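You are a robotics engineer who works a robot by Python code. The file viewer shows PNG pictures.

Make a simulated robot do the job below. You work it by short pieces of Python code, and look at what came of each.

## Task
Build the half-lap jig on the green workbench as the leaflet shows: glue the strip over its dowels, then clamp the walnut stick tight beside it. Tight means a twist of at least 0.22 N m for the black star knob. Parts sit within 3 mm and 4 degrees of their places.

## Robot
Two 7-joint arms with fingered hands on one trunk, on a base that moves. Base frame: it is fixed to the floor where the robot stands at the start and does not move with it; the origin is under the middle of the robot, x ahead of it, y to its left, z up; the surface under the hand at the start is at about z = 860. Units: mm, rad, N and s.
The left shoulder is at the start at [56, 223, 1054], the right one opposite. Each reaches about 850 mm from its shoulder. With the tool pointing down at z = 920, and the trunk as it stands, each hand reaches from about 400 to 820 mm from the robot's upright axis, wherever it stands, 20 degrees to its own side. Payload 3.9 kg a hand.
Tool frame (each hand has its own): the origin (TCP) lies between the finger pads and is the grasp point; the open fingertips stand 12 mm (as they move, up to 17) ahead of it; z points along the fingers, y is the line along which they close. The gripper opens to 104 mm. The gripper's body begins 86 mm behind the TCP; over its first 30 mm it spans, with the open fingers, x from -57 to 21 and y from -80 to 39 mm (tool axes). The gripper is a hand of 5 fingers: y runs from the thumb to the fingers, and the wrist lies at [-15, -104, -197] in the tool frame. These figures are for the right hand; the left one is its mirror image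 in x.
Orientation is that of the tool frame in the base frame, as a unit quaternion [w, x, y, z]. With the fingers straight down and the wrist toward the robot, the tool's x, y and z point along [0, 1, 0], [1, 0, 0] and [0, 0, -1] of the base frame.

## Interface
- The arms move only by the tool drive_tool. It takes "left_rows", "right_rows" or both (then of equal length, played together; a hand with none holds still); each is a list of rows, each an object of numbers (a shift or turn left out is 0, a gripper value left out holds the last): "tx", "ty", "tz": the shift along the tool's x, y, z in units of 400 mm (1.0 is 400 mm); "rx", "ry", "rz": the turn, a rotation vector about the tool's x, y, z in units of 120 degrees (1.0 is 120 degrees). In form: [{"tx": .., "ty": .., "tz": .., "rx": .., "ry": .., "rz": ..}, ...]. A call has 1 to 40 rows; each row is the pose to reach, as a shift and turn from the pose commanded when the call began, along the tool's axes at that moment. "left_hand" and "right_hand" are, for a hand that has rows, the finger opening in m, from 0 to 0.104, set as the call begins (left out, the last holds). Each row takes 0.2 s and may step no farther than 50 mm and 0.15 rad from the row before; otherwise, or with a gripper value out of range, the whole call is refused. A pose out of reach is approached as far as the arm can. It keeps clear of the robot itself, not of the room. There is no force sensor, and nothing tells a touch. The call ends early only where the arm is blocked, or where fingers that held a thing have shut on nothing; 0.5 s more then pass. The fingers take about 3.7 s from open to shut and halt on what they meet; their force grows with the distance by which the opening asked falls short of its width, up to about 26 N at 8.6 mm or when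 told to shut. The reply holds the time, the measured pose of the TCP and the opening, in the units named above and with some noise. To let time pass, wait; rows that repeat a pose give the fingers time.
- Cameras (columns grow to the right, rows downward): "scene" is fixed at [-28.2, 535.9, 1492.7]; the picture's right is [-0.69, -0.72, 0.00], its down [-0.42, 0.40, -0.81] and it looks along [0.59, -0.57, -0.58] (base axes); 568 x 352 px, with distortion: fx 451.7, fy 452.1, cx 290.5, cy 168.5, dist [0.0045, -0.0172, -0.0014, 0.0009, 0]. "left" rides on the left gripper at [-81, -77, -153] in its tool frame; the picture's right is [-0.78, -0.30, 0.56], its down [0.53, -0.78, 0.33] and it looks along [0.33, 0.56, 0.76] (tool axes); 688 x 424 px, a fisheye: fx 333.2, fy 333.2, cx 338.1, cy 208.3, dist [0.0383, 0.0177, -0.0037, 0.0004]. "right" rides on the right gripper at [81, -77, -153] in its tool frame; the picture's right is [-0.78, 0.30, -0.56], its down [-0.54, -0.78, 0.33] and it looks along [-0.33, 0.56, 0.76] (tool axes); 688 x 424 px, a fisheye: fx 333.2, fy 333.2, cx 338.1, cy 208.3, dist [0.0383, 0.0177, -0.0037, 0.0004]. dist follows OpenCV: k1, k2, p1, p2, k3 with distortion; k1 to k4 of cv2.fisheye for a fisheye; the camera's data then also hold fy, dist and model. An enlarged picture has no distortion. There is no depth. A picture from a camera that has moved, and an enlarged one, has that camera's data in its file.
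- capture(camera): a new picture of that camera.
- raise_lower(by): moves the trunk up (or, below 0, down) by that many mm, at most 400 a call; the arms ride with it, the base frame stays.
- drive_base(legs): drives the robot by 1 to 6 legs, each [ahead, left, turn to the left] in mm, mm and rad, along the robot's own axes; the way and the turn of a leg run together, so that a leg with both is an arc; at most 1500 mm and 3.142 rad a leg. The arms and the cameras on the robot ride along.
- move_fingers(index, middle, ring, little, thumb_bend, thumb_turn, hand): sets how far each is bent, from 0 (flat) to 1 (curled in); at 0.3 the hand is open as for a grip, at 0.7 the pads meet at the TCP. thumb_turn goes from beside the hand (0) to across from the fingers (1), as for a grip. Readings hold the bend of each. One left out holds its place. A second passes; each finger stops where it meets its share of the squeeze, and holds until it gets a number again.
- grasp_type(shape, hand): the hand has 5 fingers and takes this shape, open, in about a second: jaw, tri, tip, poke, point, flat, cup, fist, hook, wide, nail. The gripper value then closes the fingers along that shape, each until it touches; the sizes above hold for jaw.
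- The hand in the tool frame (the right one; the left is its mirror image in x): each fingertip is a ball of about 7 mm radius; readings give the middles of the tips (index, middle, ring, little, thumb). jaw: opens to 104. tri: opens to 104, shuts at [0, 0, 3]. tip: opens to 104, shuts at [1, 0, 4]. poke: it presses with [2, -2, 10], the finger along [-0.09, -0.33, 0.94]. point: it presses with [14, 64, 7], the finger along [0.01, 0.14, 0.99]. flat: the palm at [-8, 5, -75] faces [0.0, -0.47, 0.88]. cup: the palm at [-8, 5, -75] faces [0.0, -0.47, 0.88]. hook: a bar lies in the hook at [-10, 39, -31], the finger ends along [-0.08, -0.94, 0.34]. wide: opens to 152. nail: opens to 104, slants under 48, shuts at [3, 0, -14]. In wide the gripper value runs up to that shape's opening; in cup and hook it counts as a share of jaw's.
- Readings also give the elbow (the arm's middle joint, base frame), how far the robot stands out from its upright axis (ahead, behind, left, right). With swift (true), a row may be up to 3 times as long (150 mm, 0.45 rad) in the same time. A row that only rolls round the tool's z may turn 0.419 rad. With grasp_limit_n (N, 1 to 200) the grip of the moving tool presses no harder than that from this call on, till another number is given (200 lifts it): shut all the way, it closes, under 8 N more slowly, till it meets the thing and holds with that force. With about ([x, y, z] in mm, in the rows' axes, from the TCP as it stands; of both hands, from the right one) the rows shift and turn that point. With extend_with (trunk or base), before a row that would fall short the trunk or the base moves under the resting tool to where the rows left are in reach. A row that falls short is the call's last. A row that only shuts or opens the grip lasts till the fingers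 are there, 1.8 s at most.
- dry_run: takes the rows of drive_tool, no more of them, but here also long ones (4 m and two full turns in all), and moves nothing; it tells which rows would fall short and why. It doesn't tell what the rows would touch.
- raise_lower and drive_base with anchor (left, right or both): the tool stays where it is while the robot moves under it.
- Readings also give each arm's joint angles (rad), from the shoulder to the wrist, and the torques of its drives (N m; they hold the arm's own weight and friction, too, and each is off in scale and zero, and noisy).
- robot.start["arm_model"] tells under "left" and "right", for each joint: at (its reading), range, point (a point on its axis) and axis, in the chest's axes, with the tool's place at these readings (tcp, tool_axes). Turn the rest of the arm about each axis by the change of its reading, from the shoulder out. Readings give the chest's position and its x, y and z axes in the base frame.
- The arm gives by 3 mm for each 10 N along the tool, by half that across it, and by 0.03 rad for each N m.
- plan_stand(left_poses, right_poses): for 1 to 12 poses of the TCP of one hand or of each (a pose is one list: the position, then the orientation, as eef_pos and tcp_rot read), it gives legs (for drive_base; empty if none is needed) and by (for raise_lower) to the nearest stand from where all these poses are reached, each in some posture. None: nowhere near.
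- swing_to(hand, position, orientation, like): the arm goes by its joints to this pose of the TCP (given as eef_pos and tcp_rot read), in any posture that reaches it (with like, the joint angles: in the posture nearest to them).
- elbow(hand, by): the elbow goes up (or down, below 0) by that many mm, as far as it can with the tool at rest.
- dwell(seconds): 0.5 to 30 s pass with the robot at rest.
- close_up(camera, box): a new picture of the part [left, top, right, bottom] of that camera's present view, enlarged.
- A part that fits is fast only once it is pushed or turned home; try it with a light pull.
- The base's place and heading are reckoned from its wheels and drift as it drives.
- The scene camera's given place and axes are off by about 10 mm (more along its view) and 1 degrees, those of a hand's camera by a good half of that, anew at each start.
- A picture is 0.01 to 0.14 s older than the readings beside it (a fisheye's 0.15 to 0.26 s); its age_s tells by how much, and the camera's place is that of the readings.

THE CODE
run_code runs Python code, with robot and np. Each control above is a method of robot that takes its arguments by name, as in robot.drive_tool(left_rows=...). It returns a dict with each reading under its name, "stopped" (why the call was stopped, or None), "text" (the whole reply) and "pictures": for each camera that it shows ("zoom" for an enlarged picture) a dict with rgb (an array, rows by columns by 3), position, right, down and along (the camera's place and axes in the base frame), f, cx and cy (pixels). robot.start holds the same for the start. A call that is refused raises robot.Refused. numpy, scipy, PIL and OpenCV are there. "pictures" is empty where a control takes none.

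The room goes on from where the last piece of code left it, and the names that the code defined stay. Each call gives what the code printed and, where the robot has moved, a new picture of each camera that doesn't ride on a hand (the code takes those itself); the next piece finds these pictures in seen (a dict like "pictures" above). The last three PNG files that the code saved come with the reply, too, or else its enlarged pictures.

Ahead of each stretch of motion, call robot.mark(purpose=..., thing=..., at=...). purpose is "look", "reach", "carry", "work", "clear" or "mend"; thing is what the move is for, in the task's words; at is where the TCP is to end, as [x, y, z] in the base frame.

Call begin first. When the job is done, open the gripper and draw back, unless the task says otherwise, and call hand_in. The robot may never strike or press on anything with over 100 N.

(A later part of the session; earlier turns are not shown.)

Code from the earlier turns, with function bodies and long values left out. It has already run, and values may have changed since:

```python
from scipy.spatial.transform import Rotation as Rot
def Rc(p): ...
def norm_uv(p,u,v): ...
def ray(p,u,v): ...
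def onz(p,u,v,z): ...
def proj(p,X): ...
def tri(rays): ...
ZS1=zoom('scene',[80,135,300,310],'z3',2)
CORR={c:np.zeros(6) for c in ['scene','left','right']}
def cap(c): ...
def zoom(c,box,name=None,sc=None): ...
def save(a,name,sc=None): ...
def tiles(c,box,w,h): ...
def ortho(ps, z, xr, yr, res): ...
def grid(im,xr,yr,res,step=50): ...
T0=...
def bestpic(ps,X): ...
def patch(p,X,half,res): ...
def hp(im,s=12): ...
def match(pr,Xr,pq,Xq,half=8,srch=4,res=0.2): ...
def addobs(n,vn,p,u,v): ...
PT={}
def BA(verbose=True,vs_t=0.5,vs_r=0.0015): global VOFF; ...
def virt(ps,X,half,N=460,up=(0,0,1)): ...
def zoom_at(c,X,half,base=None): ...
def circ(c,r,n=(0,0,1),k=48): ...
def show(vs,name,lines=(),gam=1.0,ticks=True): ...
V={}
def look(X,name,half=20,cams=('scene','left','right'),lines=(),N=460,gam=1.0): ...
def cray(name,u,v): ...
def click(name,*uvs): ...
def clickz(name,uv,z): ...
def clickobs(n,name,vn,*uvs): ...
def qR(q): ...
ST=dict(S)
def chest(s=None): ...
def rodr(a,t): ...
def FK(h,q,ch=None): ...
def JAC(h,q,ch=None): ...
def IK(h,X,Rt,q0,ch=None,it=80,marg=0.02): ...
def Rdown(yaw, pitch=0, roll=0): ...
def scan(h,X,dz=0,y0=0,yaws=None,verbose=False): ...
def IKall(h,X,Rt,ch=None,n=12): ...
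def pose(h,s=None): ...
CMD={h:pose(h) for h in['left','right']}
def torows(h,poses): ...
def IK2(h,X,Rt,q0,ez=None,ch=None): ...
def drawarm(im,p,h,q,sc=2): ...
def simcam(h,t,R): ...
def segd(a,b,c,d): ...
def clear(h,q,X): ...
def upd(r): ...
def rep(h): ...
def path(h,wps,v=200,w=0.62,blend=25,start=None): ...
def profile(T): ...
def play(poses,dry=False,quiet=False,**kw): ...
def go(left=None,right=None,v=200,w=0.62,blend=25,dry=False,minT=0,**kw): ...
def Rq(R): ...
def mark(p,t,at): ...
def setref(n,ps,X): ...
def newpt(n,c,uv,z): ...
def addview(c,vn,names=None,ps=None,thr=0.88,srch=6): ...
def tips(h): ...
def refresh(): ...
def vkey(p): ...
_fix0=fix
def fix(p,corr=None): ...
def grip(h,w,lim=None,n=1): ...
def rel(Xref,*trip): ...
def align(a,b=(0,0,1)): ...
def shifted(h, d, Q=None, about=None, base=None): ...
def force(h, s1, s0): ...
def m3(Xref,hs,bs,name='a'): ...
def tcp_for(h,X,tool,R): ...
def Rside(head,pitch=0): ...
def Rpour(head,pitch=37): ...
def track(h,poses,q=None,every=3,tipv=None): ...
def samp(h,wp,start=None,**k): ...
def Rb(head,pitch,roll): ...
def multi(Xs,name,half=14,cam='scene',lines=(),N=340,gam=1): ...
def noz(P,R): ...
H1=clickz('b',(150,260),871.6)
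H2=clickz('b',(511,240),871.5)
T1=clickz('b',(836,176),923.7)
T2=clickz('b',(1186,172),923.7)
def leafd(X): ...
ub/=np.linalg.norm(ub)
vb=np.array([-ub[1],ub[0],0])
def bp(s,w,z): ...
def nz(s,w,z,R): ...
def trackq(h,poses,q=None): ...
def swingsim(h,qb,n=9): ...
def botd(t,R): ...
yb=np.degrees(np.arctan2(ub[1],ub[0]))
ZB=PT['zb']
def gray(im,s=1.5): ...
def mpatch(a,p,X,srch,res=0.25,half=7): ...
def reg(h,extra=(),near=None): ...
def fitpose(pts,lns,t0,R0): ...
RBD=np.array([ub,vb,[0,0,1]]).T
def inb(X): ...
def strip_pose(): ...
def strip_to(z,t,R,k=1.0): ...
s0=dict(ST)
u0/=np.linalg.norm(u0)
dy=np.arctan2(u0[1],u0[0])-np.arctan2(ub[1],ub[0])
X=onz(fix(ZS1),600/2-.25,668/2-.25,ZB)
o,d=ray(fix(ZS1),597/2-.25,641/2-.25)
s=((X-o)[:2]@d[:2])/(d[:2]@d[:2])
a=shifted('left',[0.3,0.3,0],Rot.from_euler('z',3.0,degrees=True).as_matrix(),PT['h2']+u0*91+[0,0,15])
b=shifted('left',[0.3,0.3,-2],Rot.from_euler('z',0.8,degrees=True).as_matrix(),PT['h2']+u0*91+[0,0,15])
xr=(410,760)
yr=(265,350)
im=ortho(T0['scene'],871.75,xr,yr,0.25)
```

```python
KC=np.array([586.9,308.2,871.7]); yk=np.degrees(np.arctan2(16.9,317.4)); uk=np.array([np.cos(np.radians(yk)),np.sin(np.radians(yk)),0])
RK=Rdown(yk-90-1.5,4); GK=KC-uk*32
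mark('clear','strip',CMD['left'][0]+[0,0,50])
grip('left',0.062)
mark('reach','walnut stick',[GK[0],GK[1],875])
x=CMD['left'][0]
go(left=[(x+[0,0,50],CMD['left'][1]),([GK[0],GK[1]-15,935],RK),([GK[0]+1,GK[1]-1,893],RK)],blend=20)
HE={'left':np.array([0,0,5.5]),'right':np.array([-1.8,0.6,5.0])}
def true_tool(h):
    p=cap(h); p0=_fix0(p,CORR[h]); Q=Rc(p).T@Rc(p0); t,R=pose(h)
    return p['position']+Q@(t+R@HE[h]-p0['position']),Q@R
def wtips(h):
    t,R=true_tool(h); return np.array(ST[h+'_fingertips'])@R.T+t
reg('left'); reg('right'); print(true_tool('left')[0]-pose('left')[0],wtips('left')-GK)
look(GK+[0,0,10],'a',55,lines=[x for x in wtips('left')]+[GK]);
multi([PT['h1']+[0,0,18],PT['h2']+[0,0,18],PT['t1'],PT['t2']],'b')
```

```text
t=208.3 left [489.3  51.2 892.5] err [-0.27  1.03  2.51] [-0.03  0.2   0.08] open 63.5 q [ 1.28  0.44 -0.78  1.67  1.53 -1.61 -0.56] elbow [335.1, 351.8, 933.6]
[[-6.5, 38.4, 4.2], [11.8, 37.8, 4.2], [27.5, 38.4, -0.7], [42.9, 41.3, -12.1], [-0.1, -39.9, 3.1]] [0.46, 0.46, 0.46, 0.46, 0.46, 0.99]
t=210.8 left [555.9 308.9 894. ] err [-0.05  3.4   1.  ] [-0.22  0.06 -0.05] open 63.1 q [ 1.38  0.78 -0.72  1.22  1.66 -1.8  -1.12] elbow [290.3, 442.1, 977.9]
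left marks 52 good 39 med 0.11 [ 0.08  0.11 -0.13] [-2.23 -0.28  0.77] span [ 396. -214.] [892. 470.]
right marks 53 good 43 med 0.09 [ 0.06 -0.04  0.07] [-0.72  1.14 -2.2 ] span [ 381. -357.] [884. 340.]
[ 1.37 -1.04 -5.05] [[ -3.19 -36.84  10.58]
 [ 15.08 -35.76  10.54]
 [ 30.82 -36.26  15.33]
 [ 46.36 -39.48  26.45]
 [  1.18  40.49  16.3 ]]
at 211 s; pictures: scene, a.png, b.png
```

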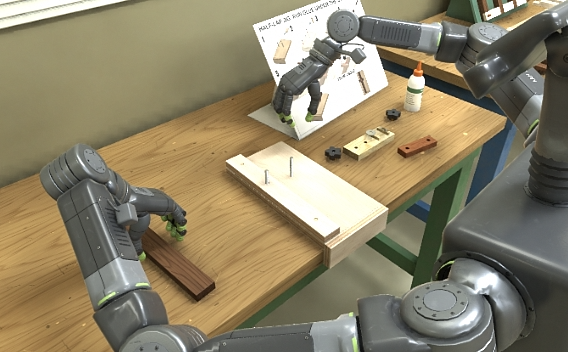

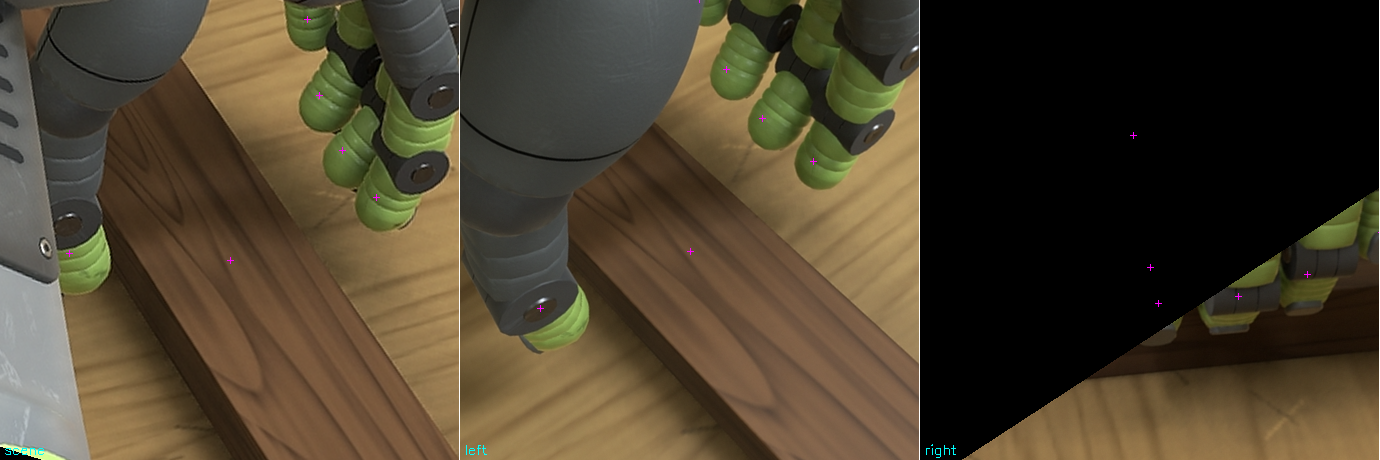

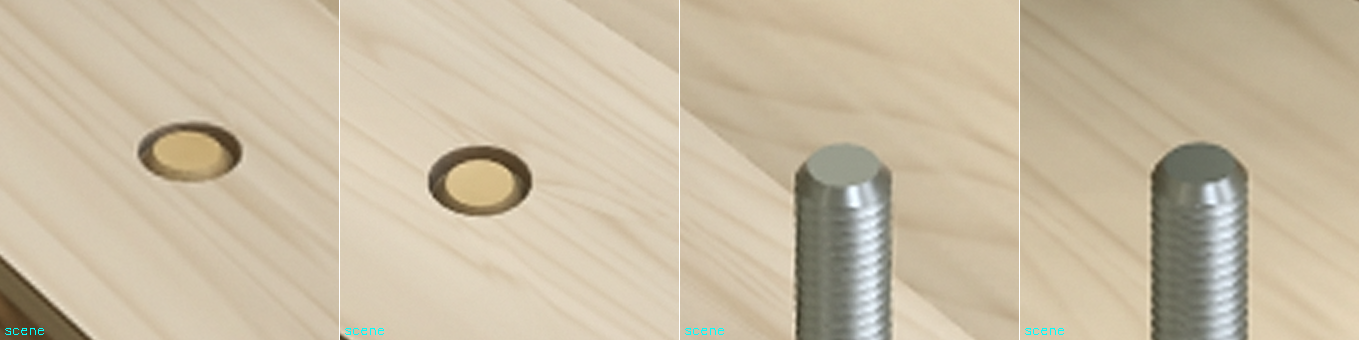

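```python
def setboard(a,b):
    global H1,H2,ub,vb,RBD,T1,T2,yb
    H1=np.r_[a[:2],871.6];H2=np.r_[b[:2],871.6]; ub=(H1-H2)/np.linalg.norm(H1-H2); vb=np.array([-ub[1],ub[0],0]); RBD=np.array([ub,vb,[0,0,1]]).T; yb=np.degrees(np.arctan2(ub[1],ub[0]))
    T1=bp(150.15,-0.05,52.1);T2=bp(150.15,-70.1,52.1); print(H1,H2,yb,np.linalg.norm(H1-H2))
setboard(clickz('b',(190,152),889.55),clickz('b',(480,180),889.5)); print(inb(clickz('b',(843,164),923.7)),inb(clickz('b',(1199,162),923.7)))
go(left=[shifted('left',[-1,-1.8,-17.3])],v=40,left_hand=0.052)
grip('left',0,24); reg('left'); print(wtips('left')-GK)
look(GK+[0,0,0],'a',45,cams=('scene','left'),N=680,lines=[x for x in wtips('left')]+[GK]);
```

```text
[638.73  41.52 871.6 ] [398.84  56.37 871.6 ] -3.5420739121486697 240.35536992980178
[150.38   0.49  52.1 ] [150.71 -69.66  52.1 ]
t=212.8 left [554.3 304.3 877.6] err [-0.65  0.6   1.9 ] [-0.22  0.06 -0.05] open 51.9 q [ 1.34  0.78 -0.72  1.24  1.66 -1.77 -1.13] elbow [288.0, 446.7, 974.7]
t=214.5 left [554.3 304.6 877.7] err [-0.65  0.9   2.  ] [-0.22  0.06 -0.17] open 28.2 q [ 1.34  0.78 -0.72  1.24  1.66 -1.77 -1.13] elbow [286.8, 445.6, 974.7]
[[-6.1, 19.9, 4.2], [10.6, 18.8, 4.2], [27.8, 19.7, 1.4], [42.8, 14.6, -12.0], [-1.1, -30.1, 3.0]] [0.61, 0.61, 0.61, 0.66, 0.55, 1.0]
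left marks 45 good 35 med 0.08 [-0.09  0.09  0.02] [0.18 0.77 1.57] span [ 396. -236.] [892. 366.]
[[ -5.61 -20.98  -6.79]
 [ 11.06 -19.48  -6.74]
 [ 28.29 -20.16  -4.04]
 [ 43.21 -15.62   9.65]
 [ -1.8   28.92  -2.19]]
at 214 s; pictures: scene, a.png
```

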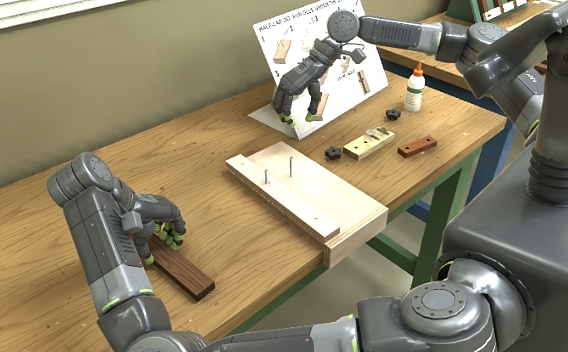

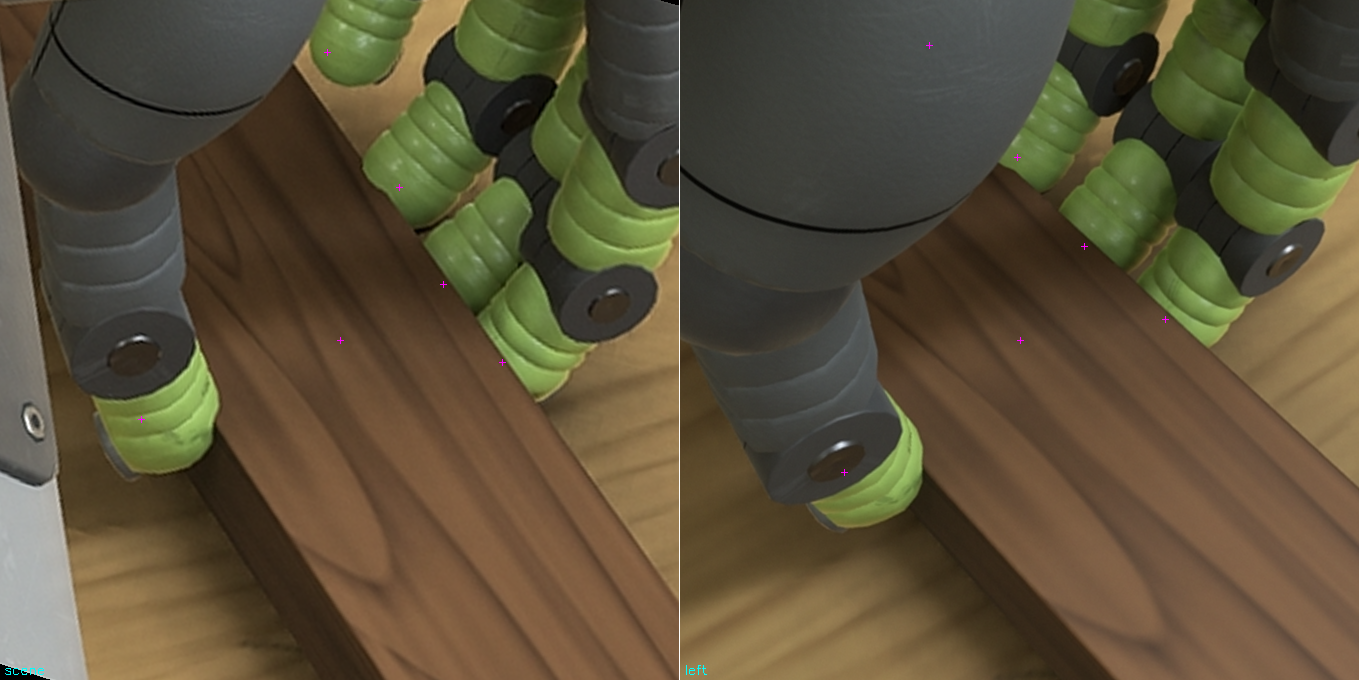

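```python
mark('carry','walnut stick',bp(83,-43,30))
go(left=[shifted('left',[0,0,14])],v=30); print(ST['left_fingertips']); reg('left')
def box(t,R,s0_,s1_,w,h):
    c=[np.array([[s0_,w,z],[s1_,w,z],[s1_,-w,z],[s0_,-w,z],[s0_,w,z]])@R.T+t for z in(0,-h)]; return c
RKo=Rot.from_euler('z',yk,degrees=True).as_matrix(); L=box(KC+[0,0,13],RKo,-158.9,158.9,19.75,18)
look(GK+[0,0,13],'a',45,cams=('scene','left'),N=680,lines=L);
look(KC-uk*150+[0,0,5],'b',45,cams=('scene','left'),N=680,lines=L);
```

```text
t=215.7 left [554.6 305.8 891.4] err [-0.35  2.1   1.7 ] [-0.22  0.17 -0.05] open 26.6 q [ 1.37  0.78 -0.72  1.23  1.66 -1.8  -1.12] elbow [289.2, 444.4, 979.1]
[[-6.1, 19.9, 4.2], [10.6, 18.8, 4.2], [27.6, 18.6, 1.1], [42.4, 15.2, -12.4], [-1.1, -30.1, 3.0]]
left marks 37 good 33 med 0.08 [ 0.08  0.11 -0.04] [ 0.13 -0.19  1.16] span [ 396. -214.] [892. 378.]
at 216 s; pictures: scene, a.png, b.png
```

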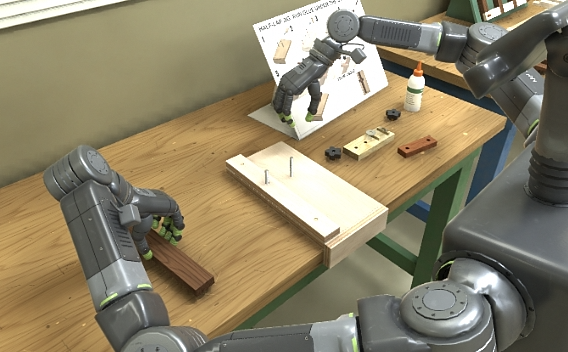

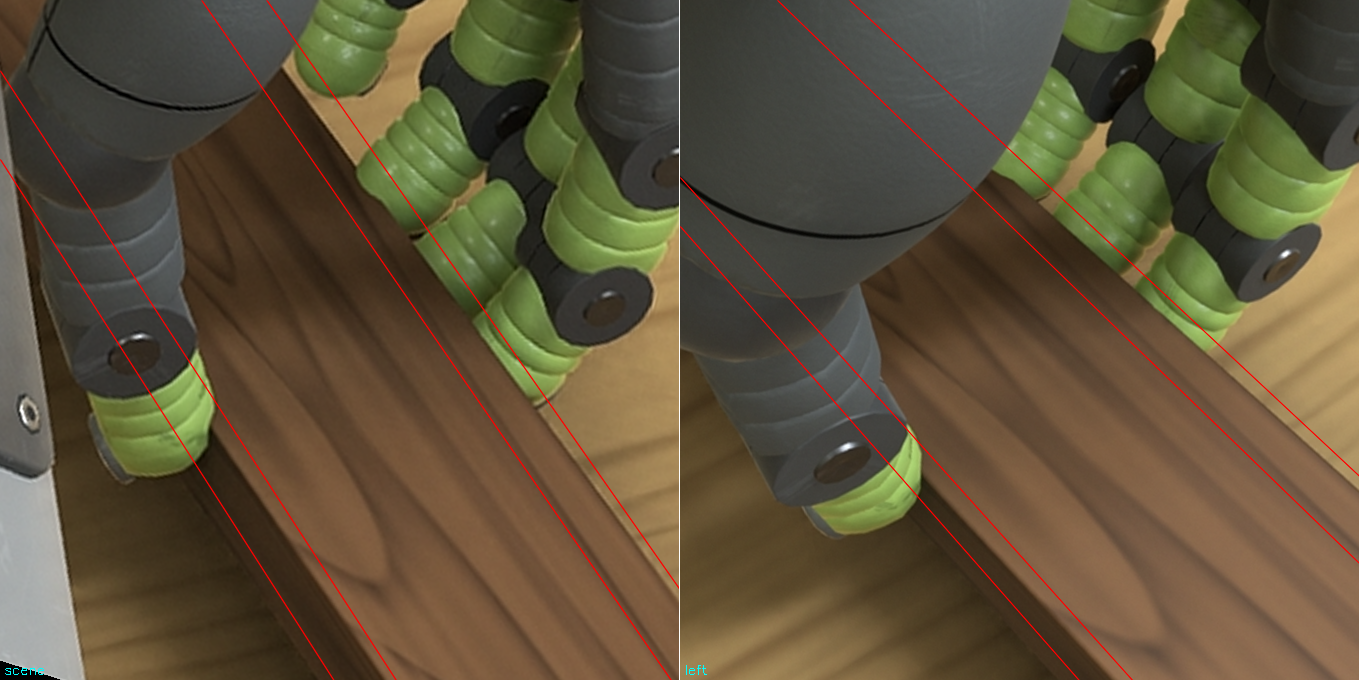

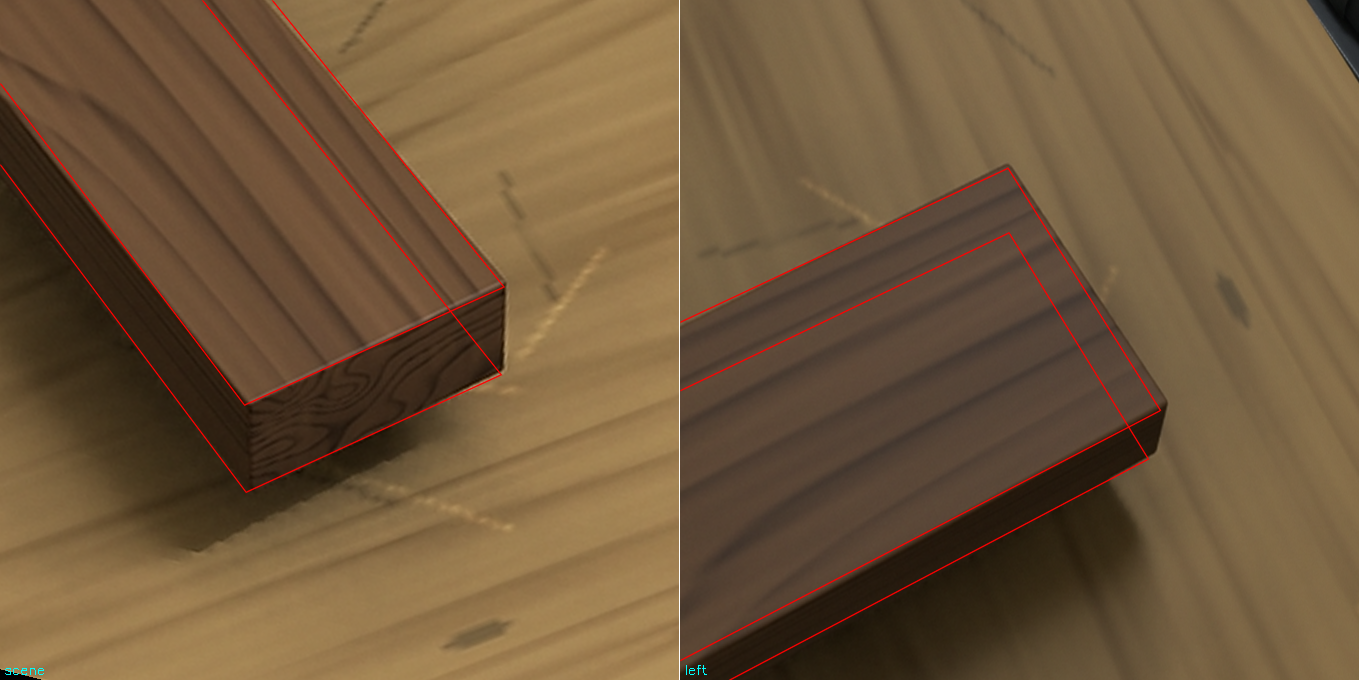

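```python
KL,KW=158.9,19.75
pts=[((-KL,KW,0),'b',(249,402)),((-KL,-KW,0),'b',(506,283)),((-KL,KW,-18),'b',(250,489)),((-KL,KW,0),'b',(1166,404)),((-KL,-KW,0),'b',(1008,163)),((-KL,KW,-18),'b',(1155,453))]
lns=[((0,KW,0),(1,0,0),'a',uv) for uv in[(372,679),(222,446),(1102,679),(922,483)]]+[((0,-KW,0),(1,0,0),'a',uv) for uv in[(679,608),(284,66),(1359,491),(1000,172)]]
tK,RKo=fitpose(pts,lns,KC+[0,0,13],RKo); print(tK,np.degrees(Rot.from_matrix(RKo).as_rotvec()))
def attach(h,t,R):
    p=cap(h); return Rc(p)@(t-p['position']),Rc(p)@R
def carried(h,A):
    p=cap(h); return p['position']+Rc(p).T@A[0],Rc(p).T@A[1]
KinL=attach('left',tK,RKo)
def obj_to(h,t,R,tt,Rt): return shifted(h,np.array(tt)-t,Rt@R.T,t)
wp=[shifted('left',[-10,-50,62]),obj_to('left',tK,RKo,bp(125,70,18+66),RBD),obj_to('left',tK,RKo,bp(115.25,-37,18+66),RBD),obj_to('left',tK,RKo,bp(115.25,-37,18+25),RBD)]
go(left=wp,v=130,blend=10); s0=dict(ST); print(ST['left_fingertips'])
reg('left'); reg('right'); tK,RKo=carried('left',KinL); print(inb(tK),np.degrees(Rot.from_matrix(RBD.T@RKo).as_rotvec()))
def kviews(L=()):
    look(tK+RKo@[-KL+10,0,-15],'a',42,lines=L); look(tK+RKo@[KL-10,0,-15],'b',42,cams=('scene','right'),lines=L); look(tK+RKo@[0,0,-10],'c',60,lines=L)
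kviews()
```

```text
res [ 0.3  0.5  0.3  0.3  0.2  0.1 -1.1  0.1 -0.5 -0.1 -0.3  0.7  0.1 -0.2]
[586.11 312.95 886.7 ] [ 0.08 -0.3   4.77]
t=220.0 left [478.5   9.3 918.9] err [-1.21  1.6   1.12] [ 0.18 -0.19 -0.11] open 26.8 q [ 1.47  0.36 -0.95  1.6   1.62 -1.59 -0.52] elbow [359.9, 323.2, 982.9]
[[-6.1, 19.9, 4.2], [10.7, 20.0, 3.6], [27.3, 18.8, 0.6], [42.4, 15.2, -12.4], [-0.6, -29.9, 3.2]]
left marks 54 good 50 med 0.09 [0.09 0.07 0.06] [-1.71 -0.14  1.41] span [ 375. -525.] [881. 235.]
right marks 42 good 36 med 0.08 [-0.03 -0.07 -0.05] [-0.47  0.11 -2.42] span [ 381. -357.] [884. 340.]
[117.49 -38.63  44.25] [ 0.1  -0.32 -0.03]
at 220 s; pictures: scene, a.png, b.png, c.png
```

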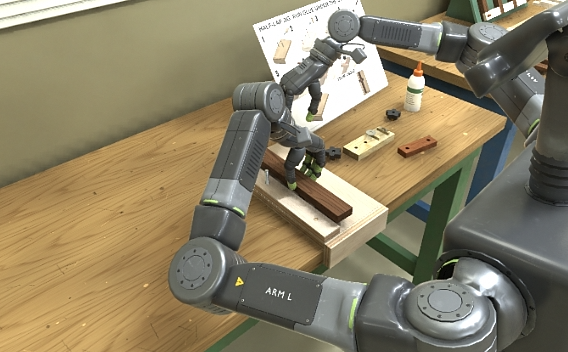

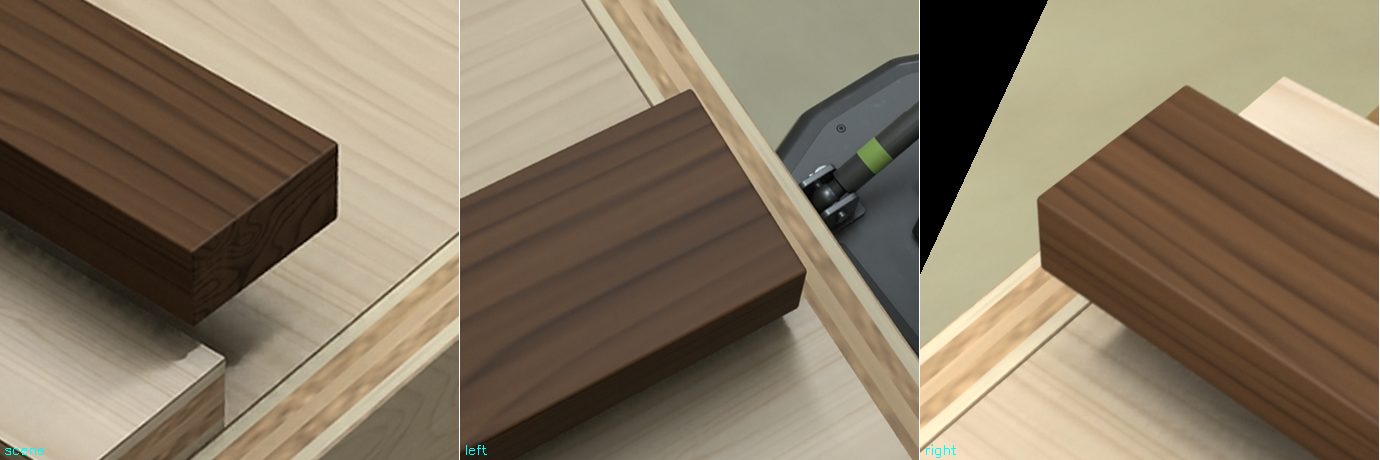

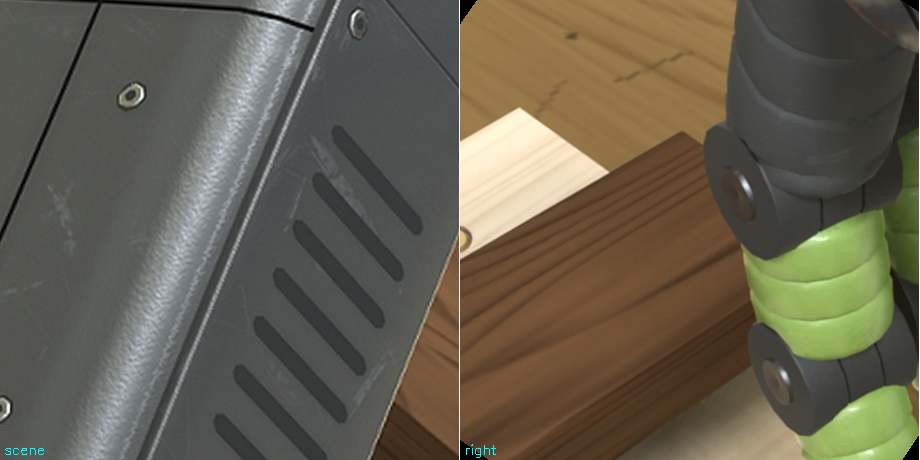

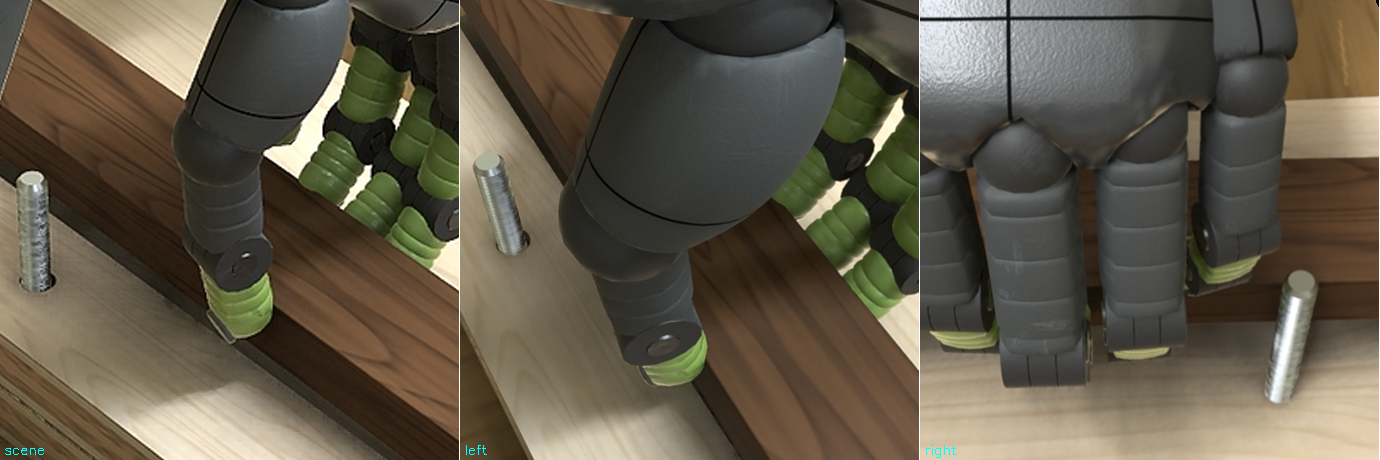

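```python
pts=[((-KL,KW,0),'a',uv) for uv in[(193,251),(806,270),(1187,85)]]+[((-KL,-KW,0),'a',uv) for uv in[(338,143),(692,89),(1038,198)]]+[((-KL,KW,-18),'a',(194,326)),((-KL,-KW,-18),'a',(1041,265)),((KL,KW,0),'b',(682,131))]
lns=[((0,KW,0),(1,0,0),n,uv) for n,uv in[('b',(460,257)),('c',(1280,157)),('c',(1379,153))]]+[((0,-KW,0),(1,0,0),'c',uv) for uv in[(60,0),(459,284),(919,345)]]
tK,RKo=fitpose(pts,lns,tK,RKo); print(inb(tK),np.degrees(Rot.from_matrix(RBD.T@RKo).as_rotvec())); KinL=attach('left',tK,RKo)
print('strip corners',inb(clickz('a',(225,357),889.55)),inb(clickz('a',(1284,76),889.55)),inb(clickz('b',(521,108),889.55)))
print('thumb in stick',RKo.T@(wtips('left')[4]-tK))
wp=[obj_to('left',tK,RKo,bp(115.25,-43.2,18+22),RBD),obj_to('left',tK,RKo,bp(115.25,-43.2,18+19.5),RBD)]
go(left=wp,v=14,blend=1)
reg('left'); reg('right'); tK,RKo=carried('left',KinL); print(inb(tK),np.degrees(Rot.from_matrix(RBD.T@RKo).as_rotvec()))
kviews(box(tK,RKo,-KL,KL,KW,18)[:1])
```

```text
res [ 0.2  0.2  0.2  0.2  0.3  0.5  0.2  0.3  1.4  0.  -0.1 -0.7  0.1  0.2  2.7]
[117.36 -41.77  42.96] [-0.01  0.32 -1.84]
strip corners [-45.22 -20.71  17.95] [-45.54  22.02  17.95] [275.69  21.35  17.95]
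thumb in stick [-33.26  27.41  -2.61]
t=221.1 left [476.5   7.3 913.9] err [-0.99  2.01  1.78] [ 0.19 -0.17 -0.01] open 26.8 q [ 1.46  0.37 -0.96  1.63  1.59 -1.57 -0.48] elbow [359.7, 329.0, 979.0]
left marks 55 good 51 med 0.08 [-0.02  0.08  0.01] [-2.88 -0.1   1.36] span [ 375. -526.] [881. 242.]
right marks 42 good 36 med 0.08 [-0.03 -0.07 -0.06] [-0.55 -0.05 -2.47] span [ 381. -357.] [884. 340.]
[114.91 -41.92  38.03] [ 0.09 -0.05  0.08]
at 221 s; pictures: scene, a.png, b.png, c.png
```

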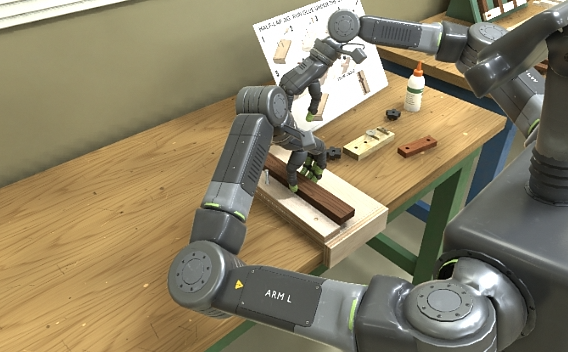

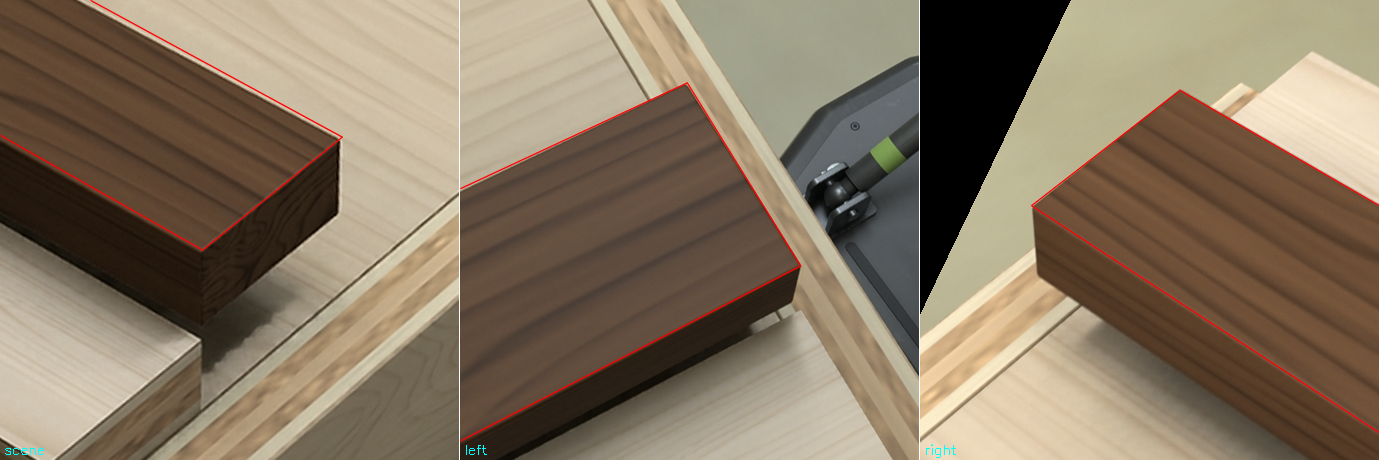

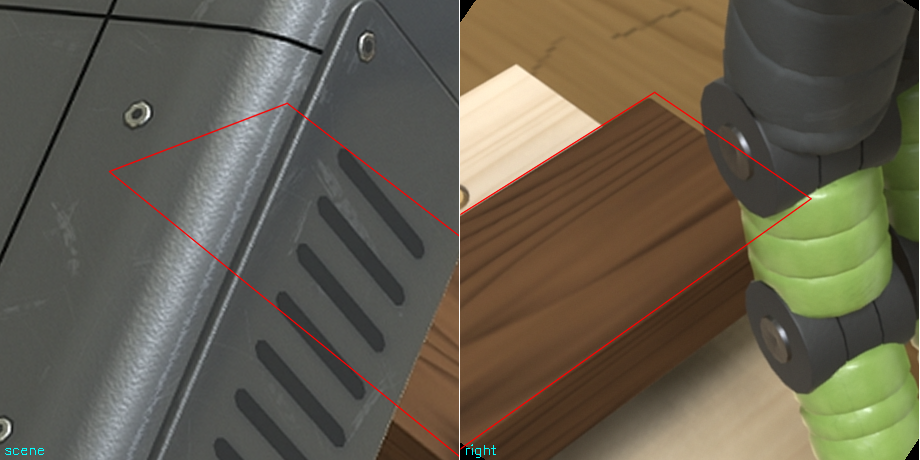

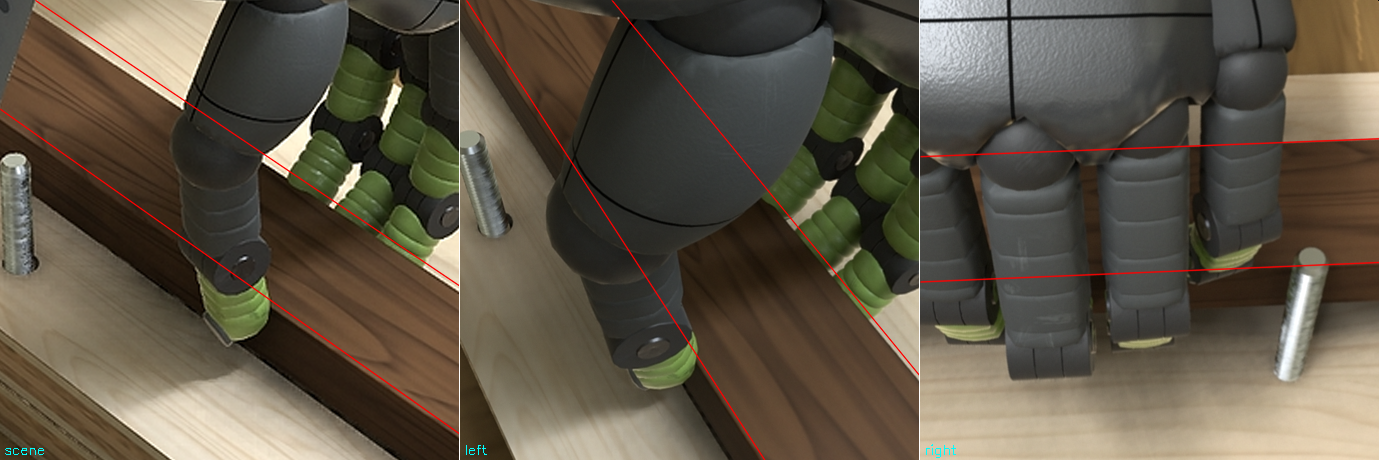

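```python
pts=[((-KL,KW,0),'a',uv) for uv in[(202,251),(799,267),(1180,91)]]+[((-KL,-KW,0),'a',uv) for uv in[(340,141),(686,85),(1032,207)]]+[((KL-1.3,KW,0),'b',(651,99))]
lns=[((0,KW,0),(1,0,0),n,uv) for n,uv in[('b',(460,214)),('c',(1379,138)),('c',(0,122))]]+[((0,-KW,0),(1,0,0),'c',uv) for uv in[(15,0),(172,103),(459,292),(597,0),(919,388)]]
tK,RKo=fitpose(pts,lns,tK,RKo); print(inb(tK),np.degrees(Rot.from_matrix(RBD.T@RKo).as_rotvec()),[inb(tK+RKo@[s,KW,-18]) for s in(-KL,0,KL)]); KinL=attach('left',tK,RKo)
show(V['c'],'c',box(tK,RKo,-KL,KL,KW,18),0.6); print(force('left',ST,s0))
```

```text
res [ 0.1  0.2  0.1  0.3  0.2  0.3  1.8 -0.1 -0.2 -0.4  0.1  0.2  0.1 -0.9 -0.5]
[115.08 -40.74  36.34] [0.68 0.38 0.44] [array([-44.08, -22.02,  19.62]), array([114.81, -20.78,  18.58]), array([273.7 , -19.54,  17.53])]
[-0.43  0.43  0.5 ]
at 221 s; pictures: c.png
```

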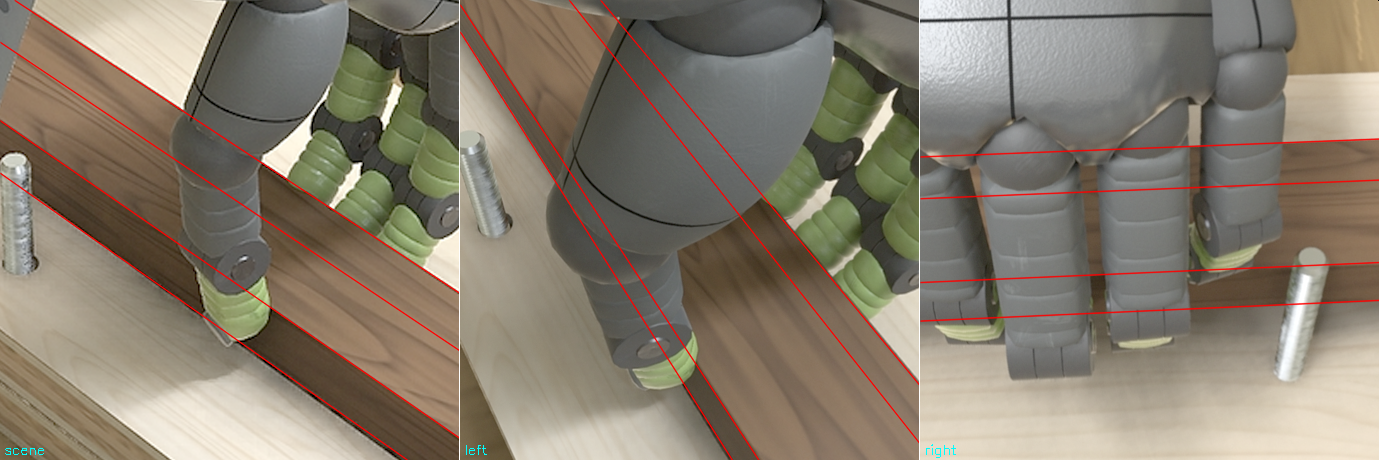

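```python
RKt=Rot.from_euler('z',-0.1,degrees=True).as_matrix()@RBD
wp=[obj_to('left',tK,RKo,bp(115.6,-43.4,18+19),RKt),obj_to('left',tK,RKo,bp(115.6,-43.4,18+13.5),RKt)]
go(left=wp,v=10,blend=0.5); print(force('left',ST,s0))
reg('left'); reg('right'); tK,RKo=carried('left',KinL); print(inb(tK),np.degrees(Rot.from_matrix(RBD.T@RKo).as_rotvec()))
kviews(box(tK,RKo,-KL,KL,KW,18)[:1])
```

```text
t=222.4 left [477.4   4.1 908.2] err [-0.42  1.17  1.11] [0.21 0.33 0.08] open 26.8 q [ 1.44  0.37 -0.96  1.63  1.59 -1.56 -0.49] elbow [357.4, 327.4, 973.2]
[-0.35  1.04  1.14]
left marks 56 good 51 med 0.08 [ 0.11  0.03 -0.09] [-0.77 -0.57  0.89] span [ 375. -531.] [881. 230.]
right marks 41 good 35 med 0.08 [-0.02 -0.07 -0.05] [-0.52  0.16 -2.46] span [ 381. -357.] [884. 340.]
[115.03 -43.53  31.12] [-0.02  0.47 -0.06]
at 222 s; pictures: scene, a.png, b.png, c.png
```

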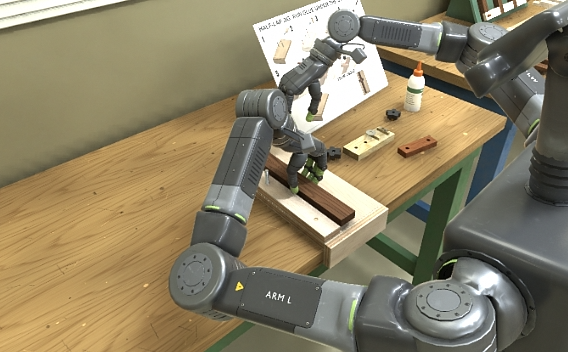

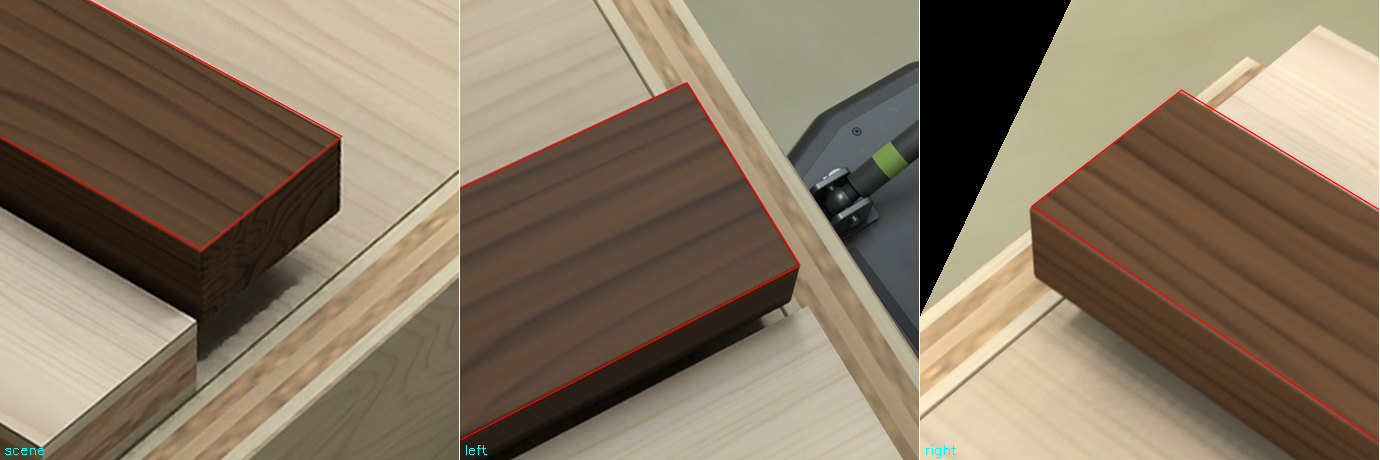

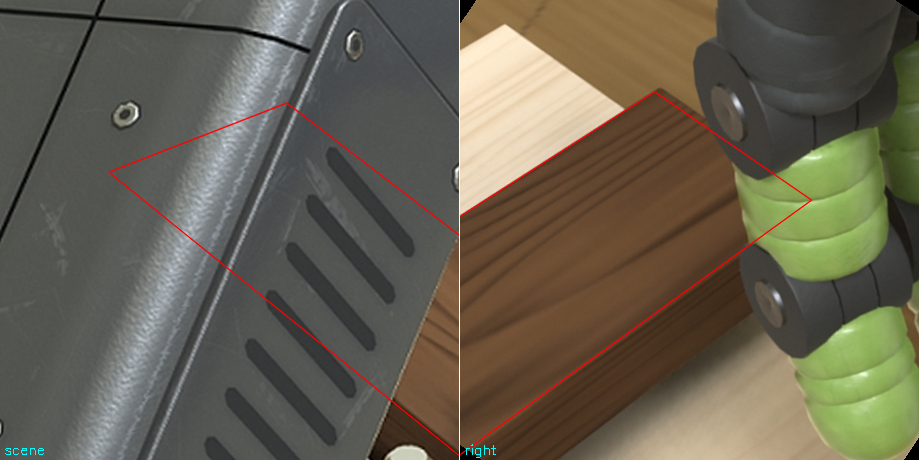

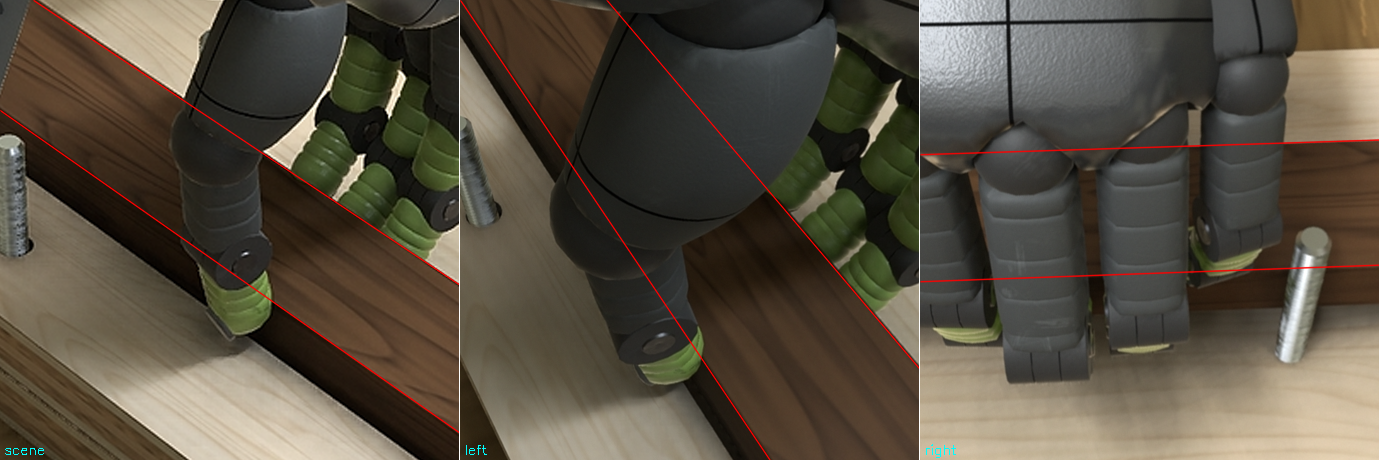

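```python
E=tK+RKo@[-30,KW,-18]; Rr=RKt@Rot.from_euler('x',12.5,degrees=True).as_matrix()
go(left=[shifted('left',bp(85.4,-22.3,11.6)-E,Rr@RKo.T,E)],v=20,w=0.3); print(force('left',ST,s0))
grip('left',0.047)
reg('right'); tK=bp(115.25,-41.5,18); RKo=RBD
kviews(box(bp(115.25,-40.5,18),RBD,-KL,KL,KW,18)[:1]+box(bp(115.25,0,18),RBD,-160.25,160.25,20.75,18)[:1])
```

```text
t=223.9 left [476.7   3.1 901.3] err [-1.34  2.    1.53] [0.11 0.06 0.16] open 26.8 q [ 1.53  0.28 -1.07  1.57  1.51 -1.67 -0.43] elbow [373.0, 299.3, 997.7]
[-0.96 -0.4   0.85]
t=225.2 left [476.8   3.2 901.6] err [-1.24  2.1   1.83] [-0.01 -0.05  0.15] open 45.4 q [ 1.53  0.28 -1.07  1.58  1.51 -1.67 -0.43] elbow [373.0, 299.3, 997.7]
[[-5.7, 30.1, 4.5], [11.0, 30.8, 5.2], [27.1, 31.1, -0.4], [42.3, 33.4, -12.2], [0.7, -32.0, 3.0]] [0.52, 0.51, 0.52, 0.52, 0.52, 1.0]
right marks 43 good 37 med 0.10 [-0.03 -0.07 -0.05] [-0.54  0.16 -2.39] span [ 381. -357.] [884. 340.]
at 225 s; pictures: scene, a.png, b.png, c.png
```

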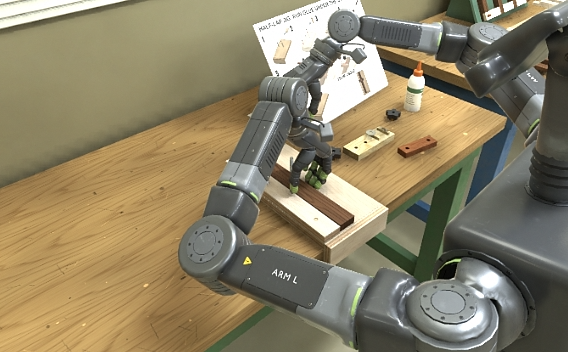

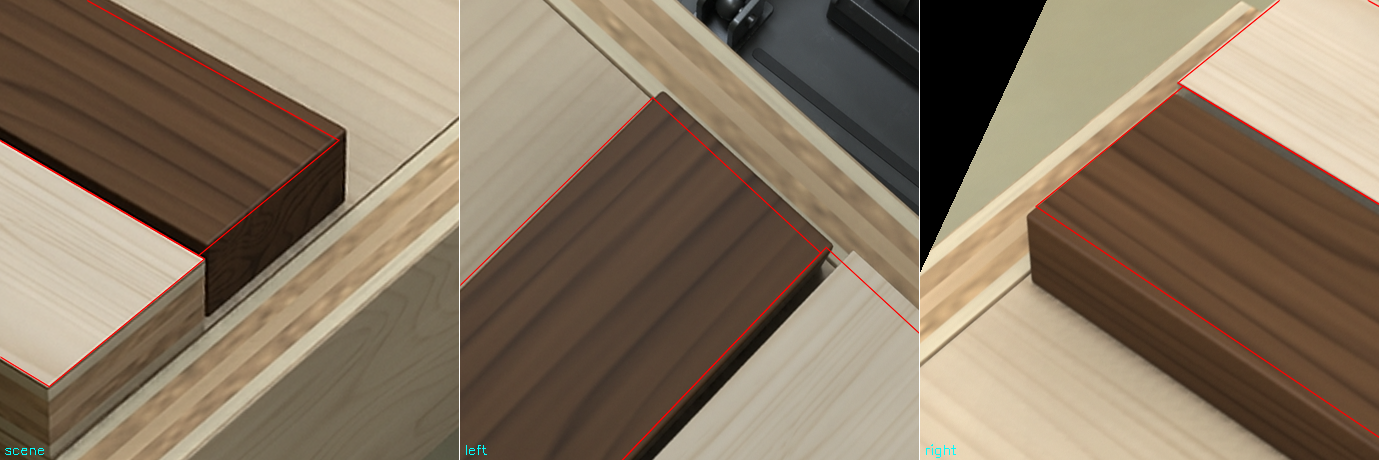

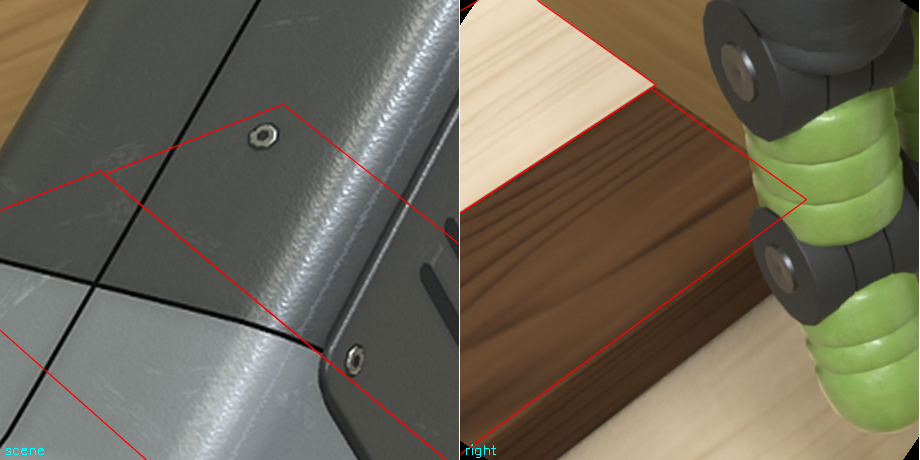

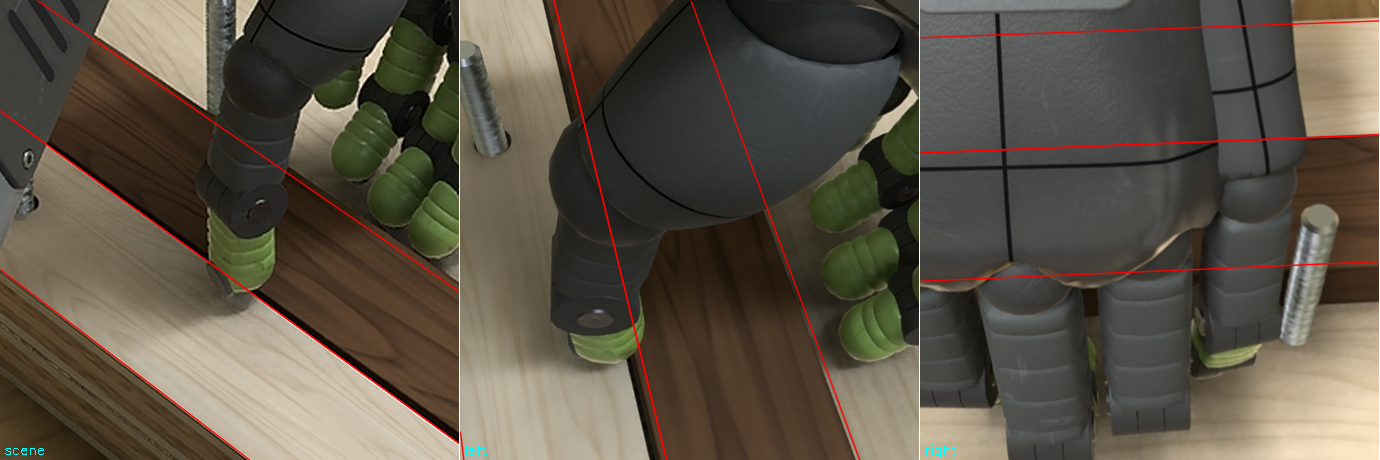

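```python
mark('work','walnut stick',CMD['left'][0]+vb*7.5)
reg('left'); print([inb(x) for x in wtips('left')])
go(left=[shifted('left',vb*7.5+[0,0,1.5])],v=12); print(force('left',ST,s0))
reg('right')
kviews(box(bp(115.25,-40.5,18),RBD,-KL,KL,KW,18)[:1]+[bp(0,0,18),T2])
```

```text
left marks 51 good 46 med 0.09 [ 0.01  0.12 -0.04] [-3.39 -1.32  2.66] span [ 381. -498.] [884. 257.]
[array([ 76.99, -77.67,  11.28]), array([ 93.67, -78.72,  10.53]), array([109.66, -81.08,  15.95]), array([124.6 , -87.03,  26.77]), array([ 85.28, -18.58,  29.72])]
t=226.7 left [476.9  10.4 904.4] err [-1.6   1.82  3.13] [-0.01 -0.05  0.15] open 45.7 q [ 1.53  0.3  -1.06  1.59  1.52 -1.68 -0.44] elbow [370.1, 303.8, 1000.2]
[-0.48 -0.78  1.63]
right marks 42 good 37 med 0.08 [-0.02 -0.08 -0.05] [-0.55  0.12 -2.46] span [ 381. -357.] [884. 340.]
at 227 s; pictures: scene, a.png, b.png, c.png
```

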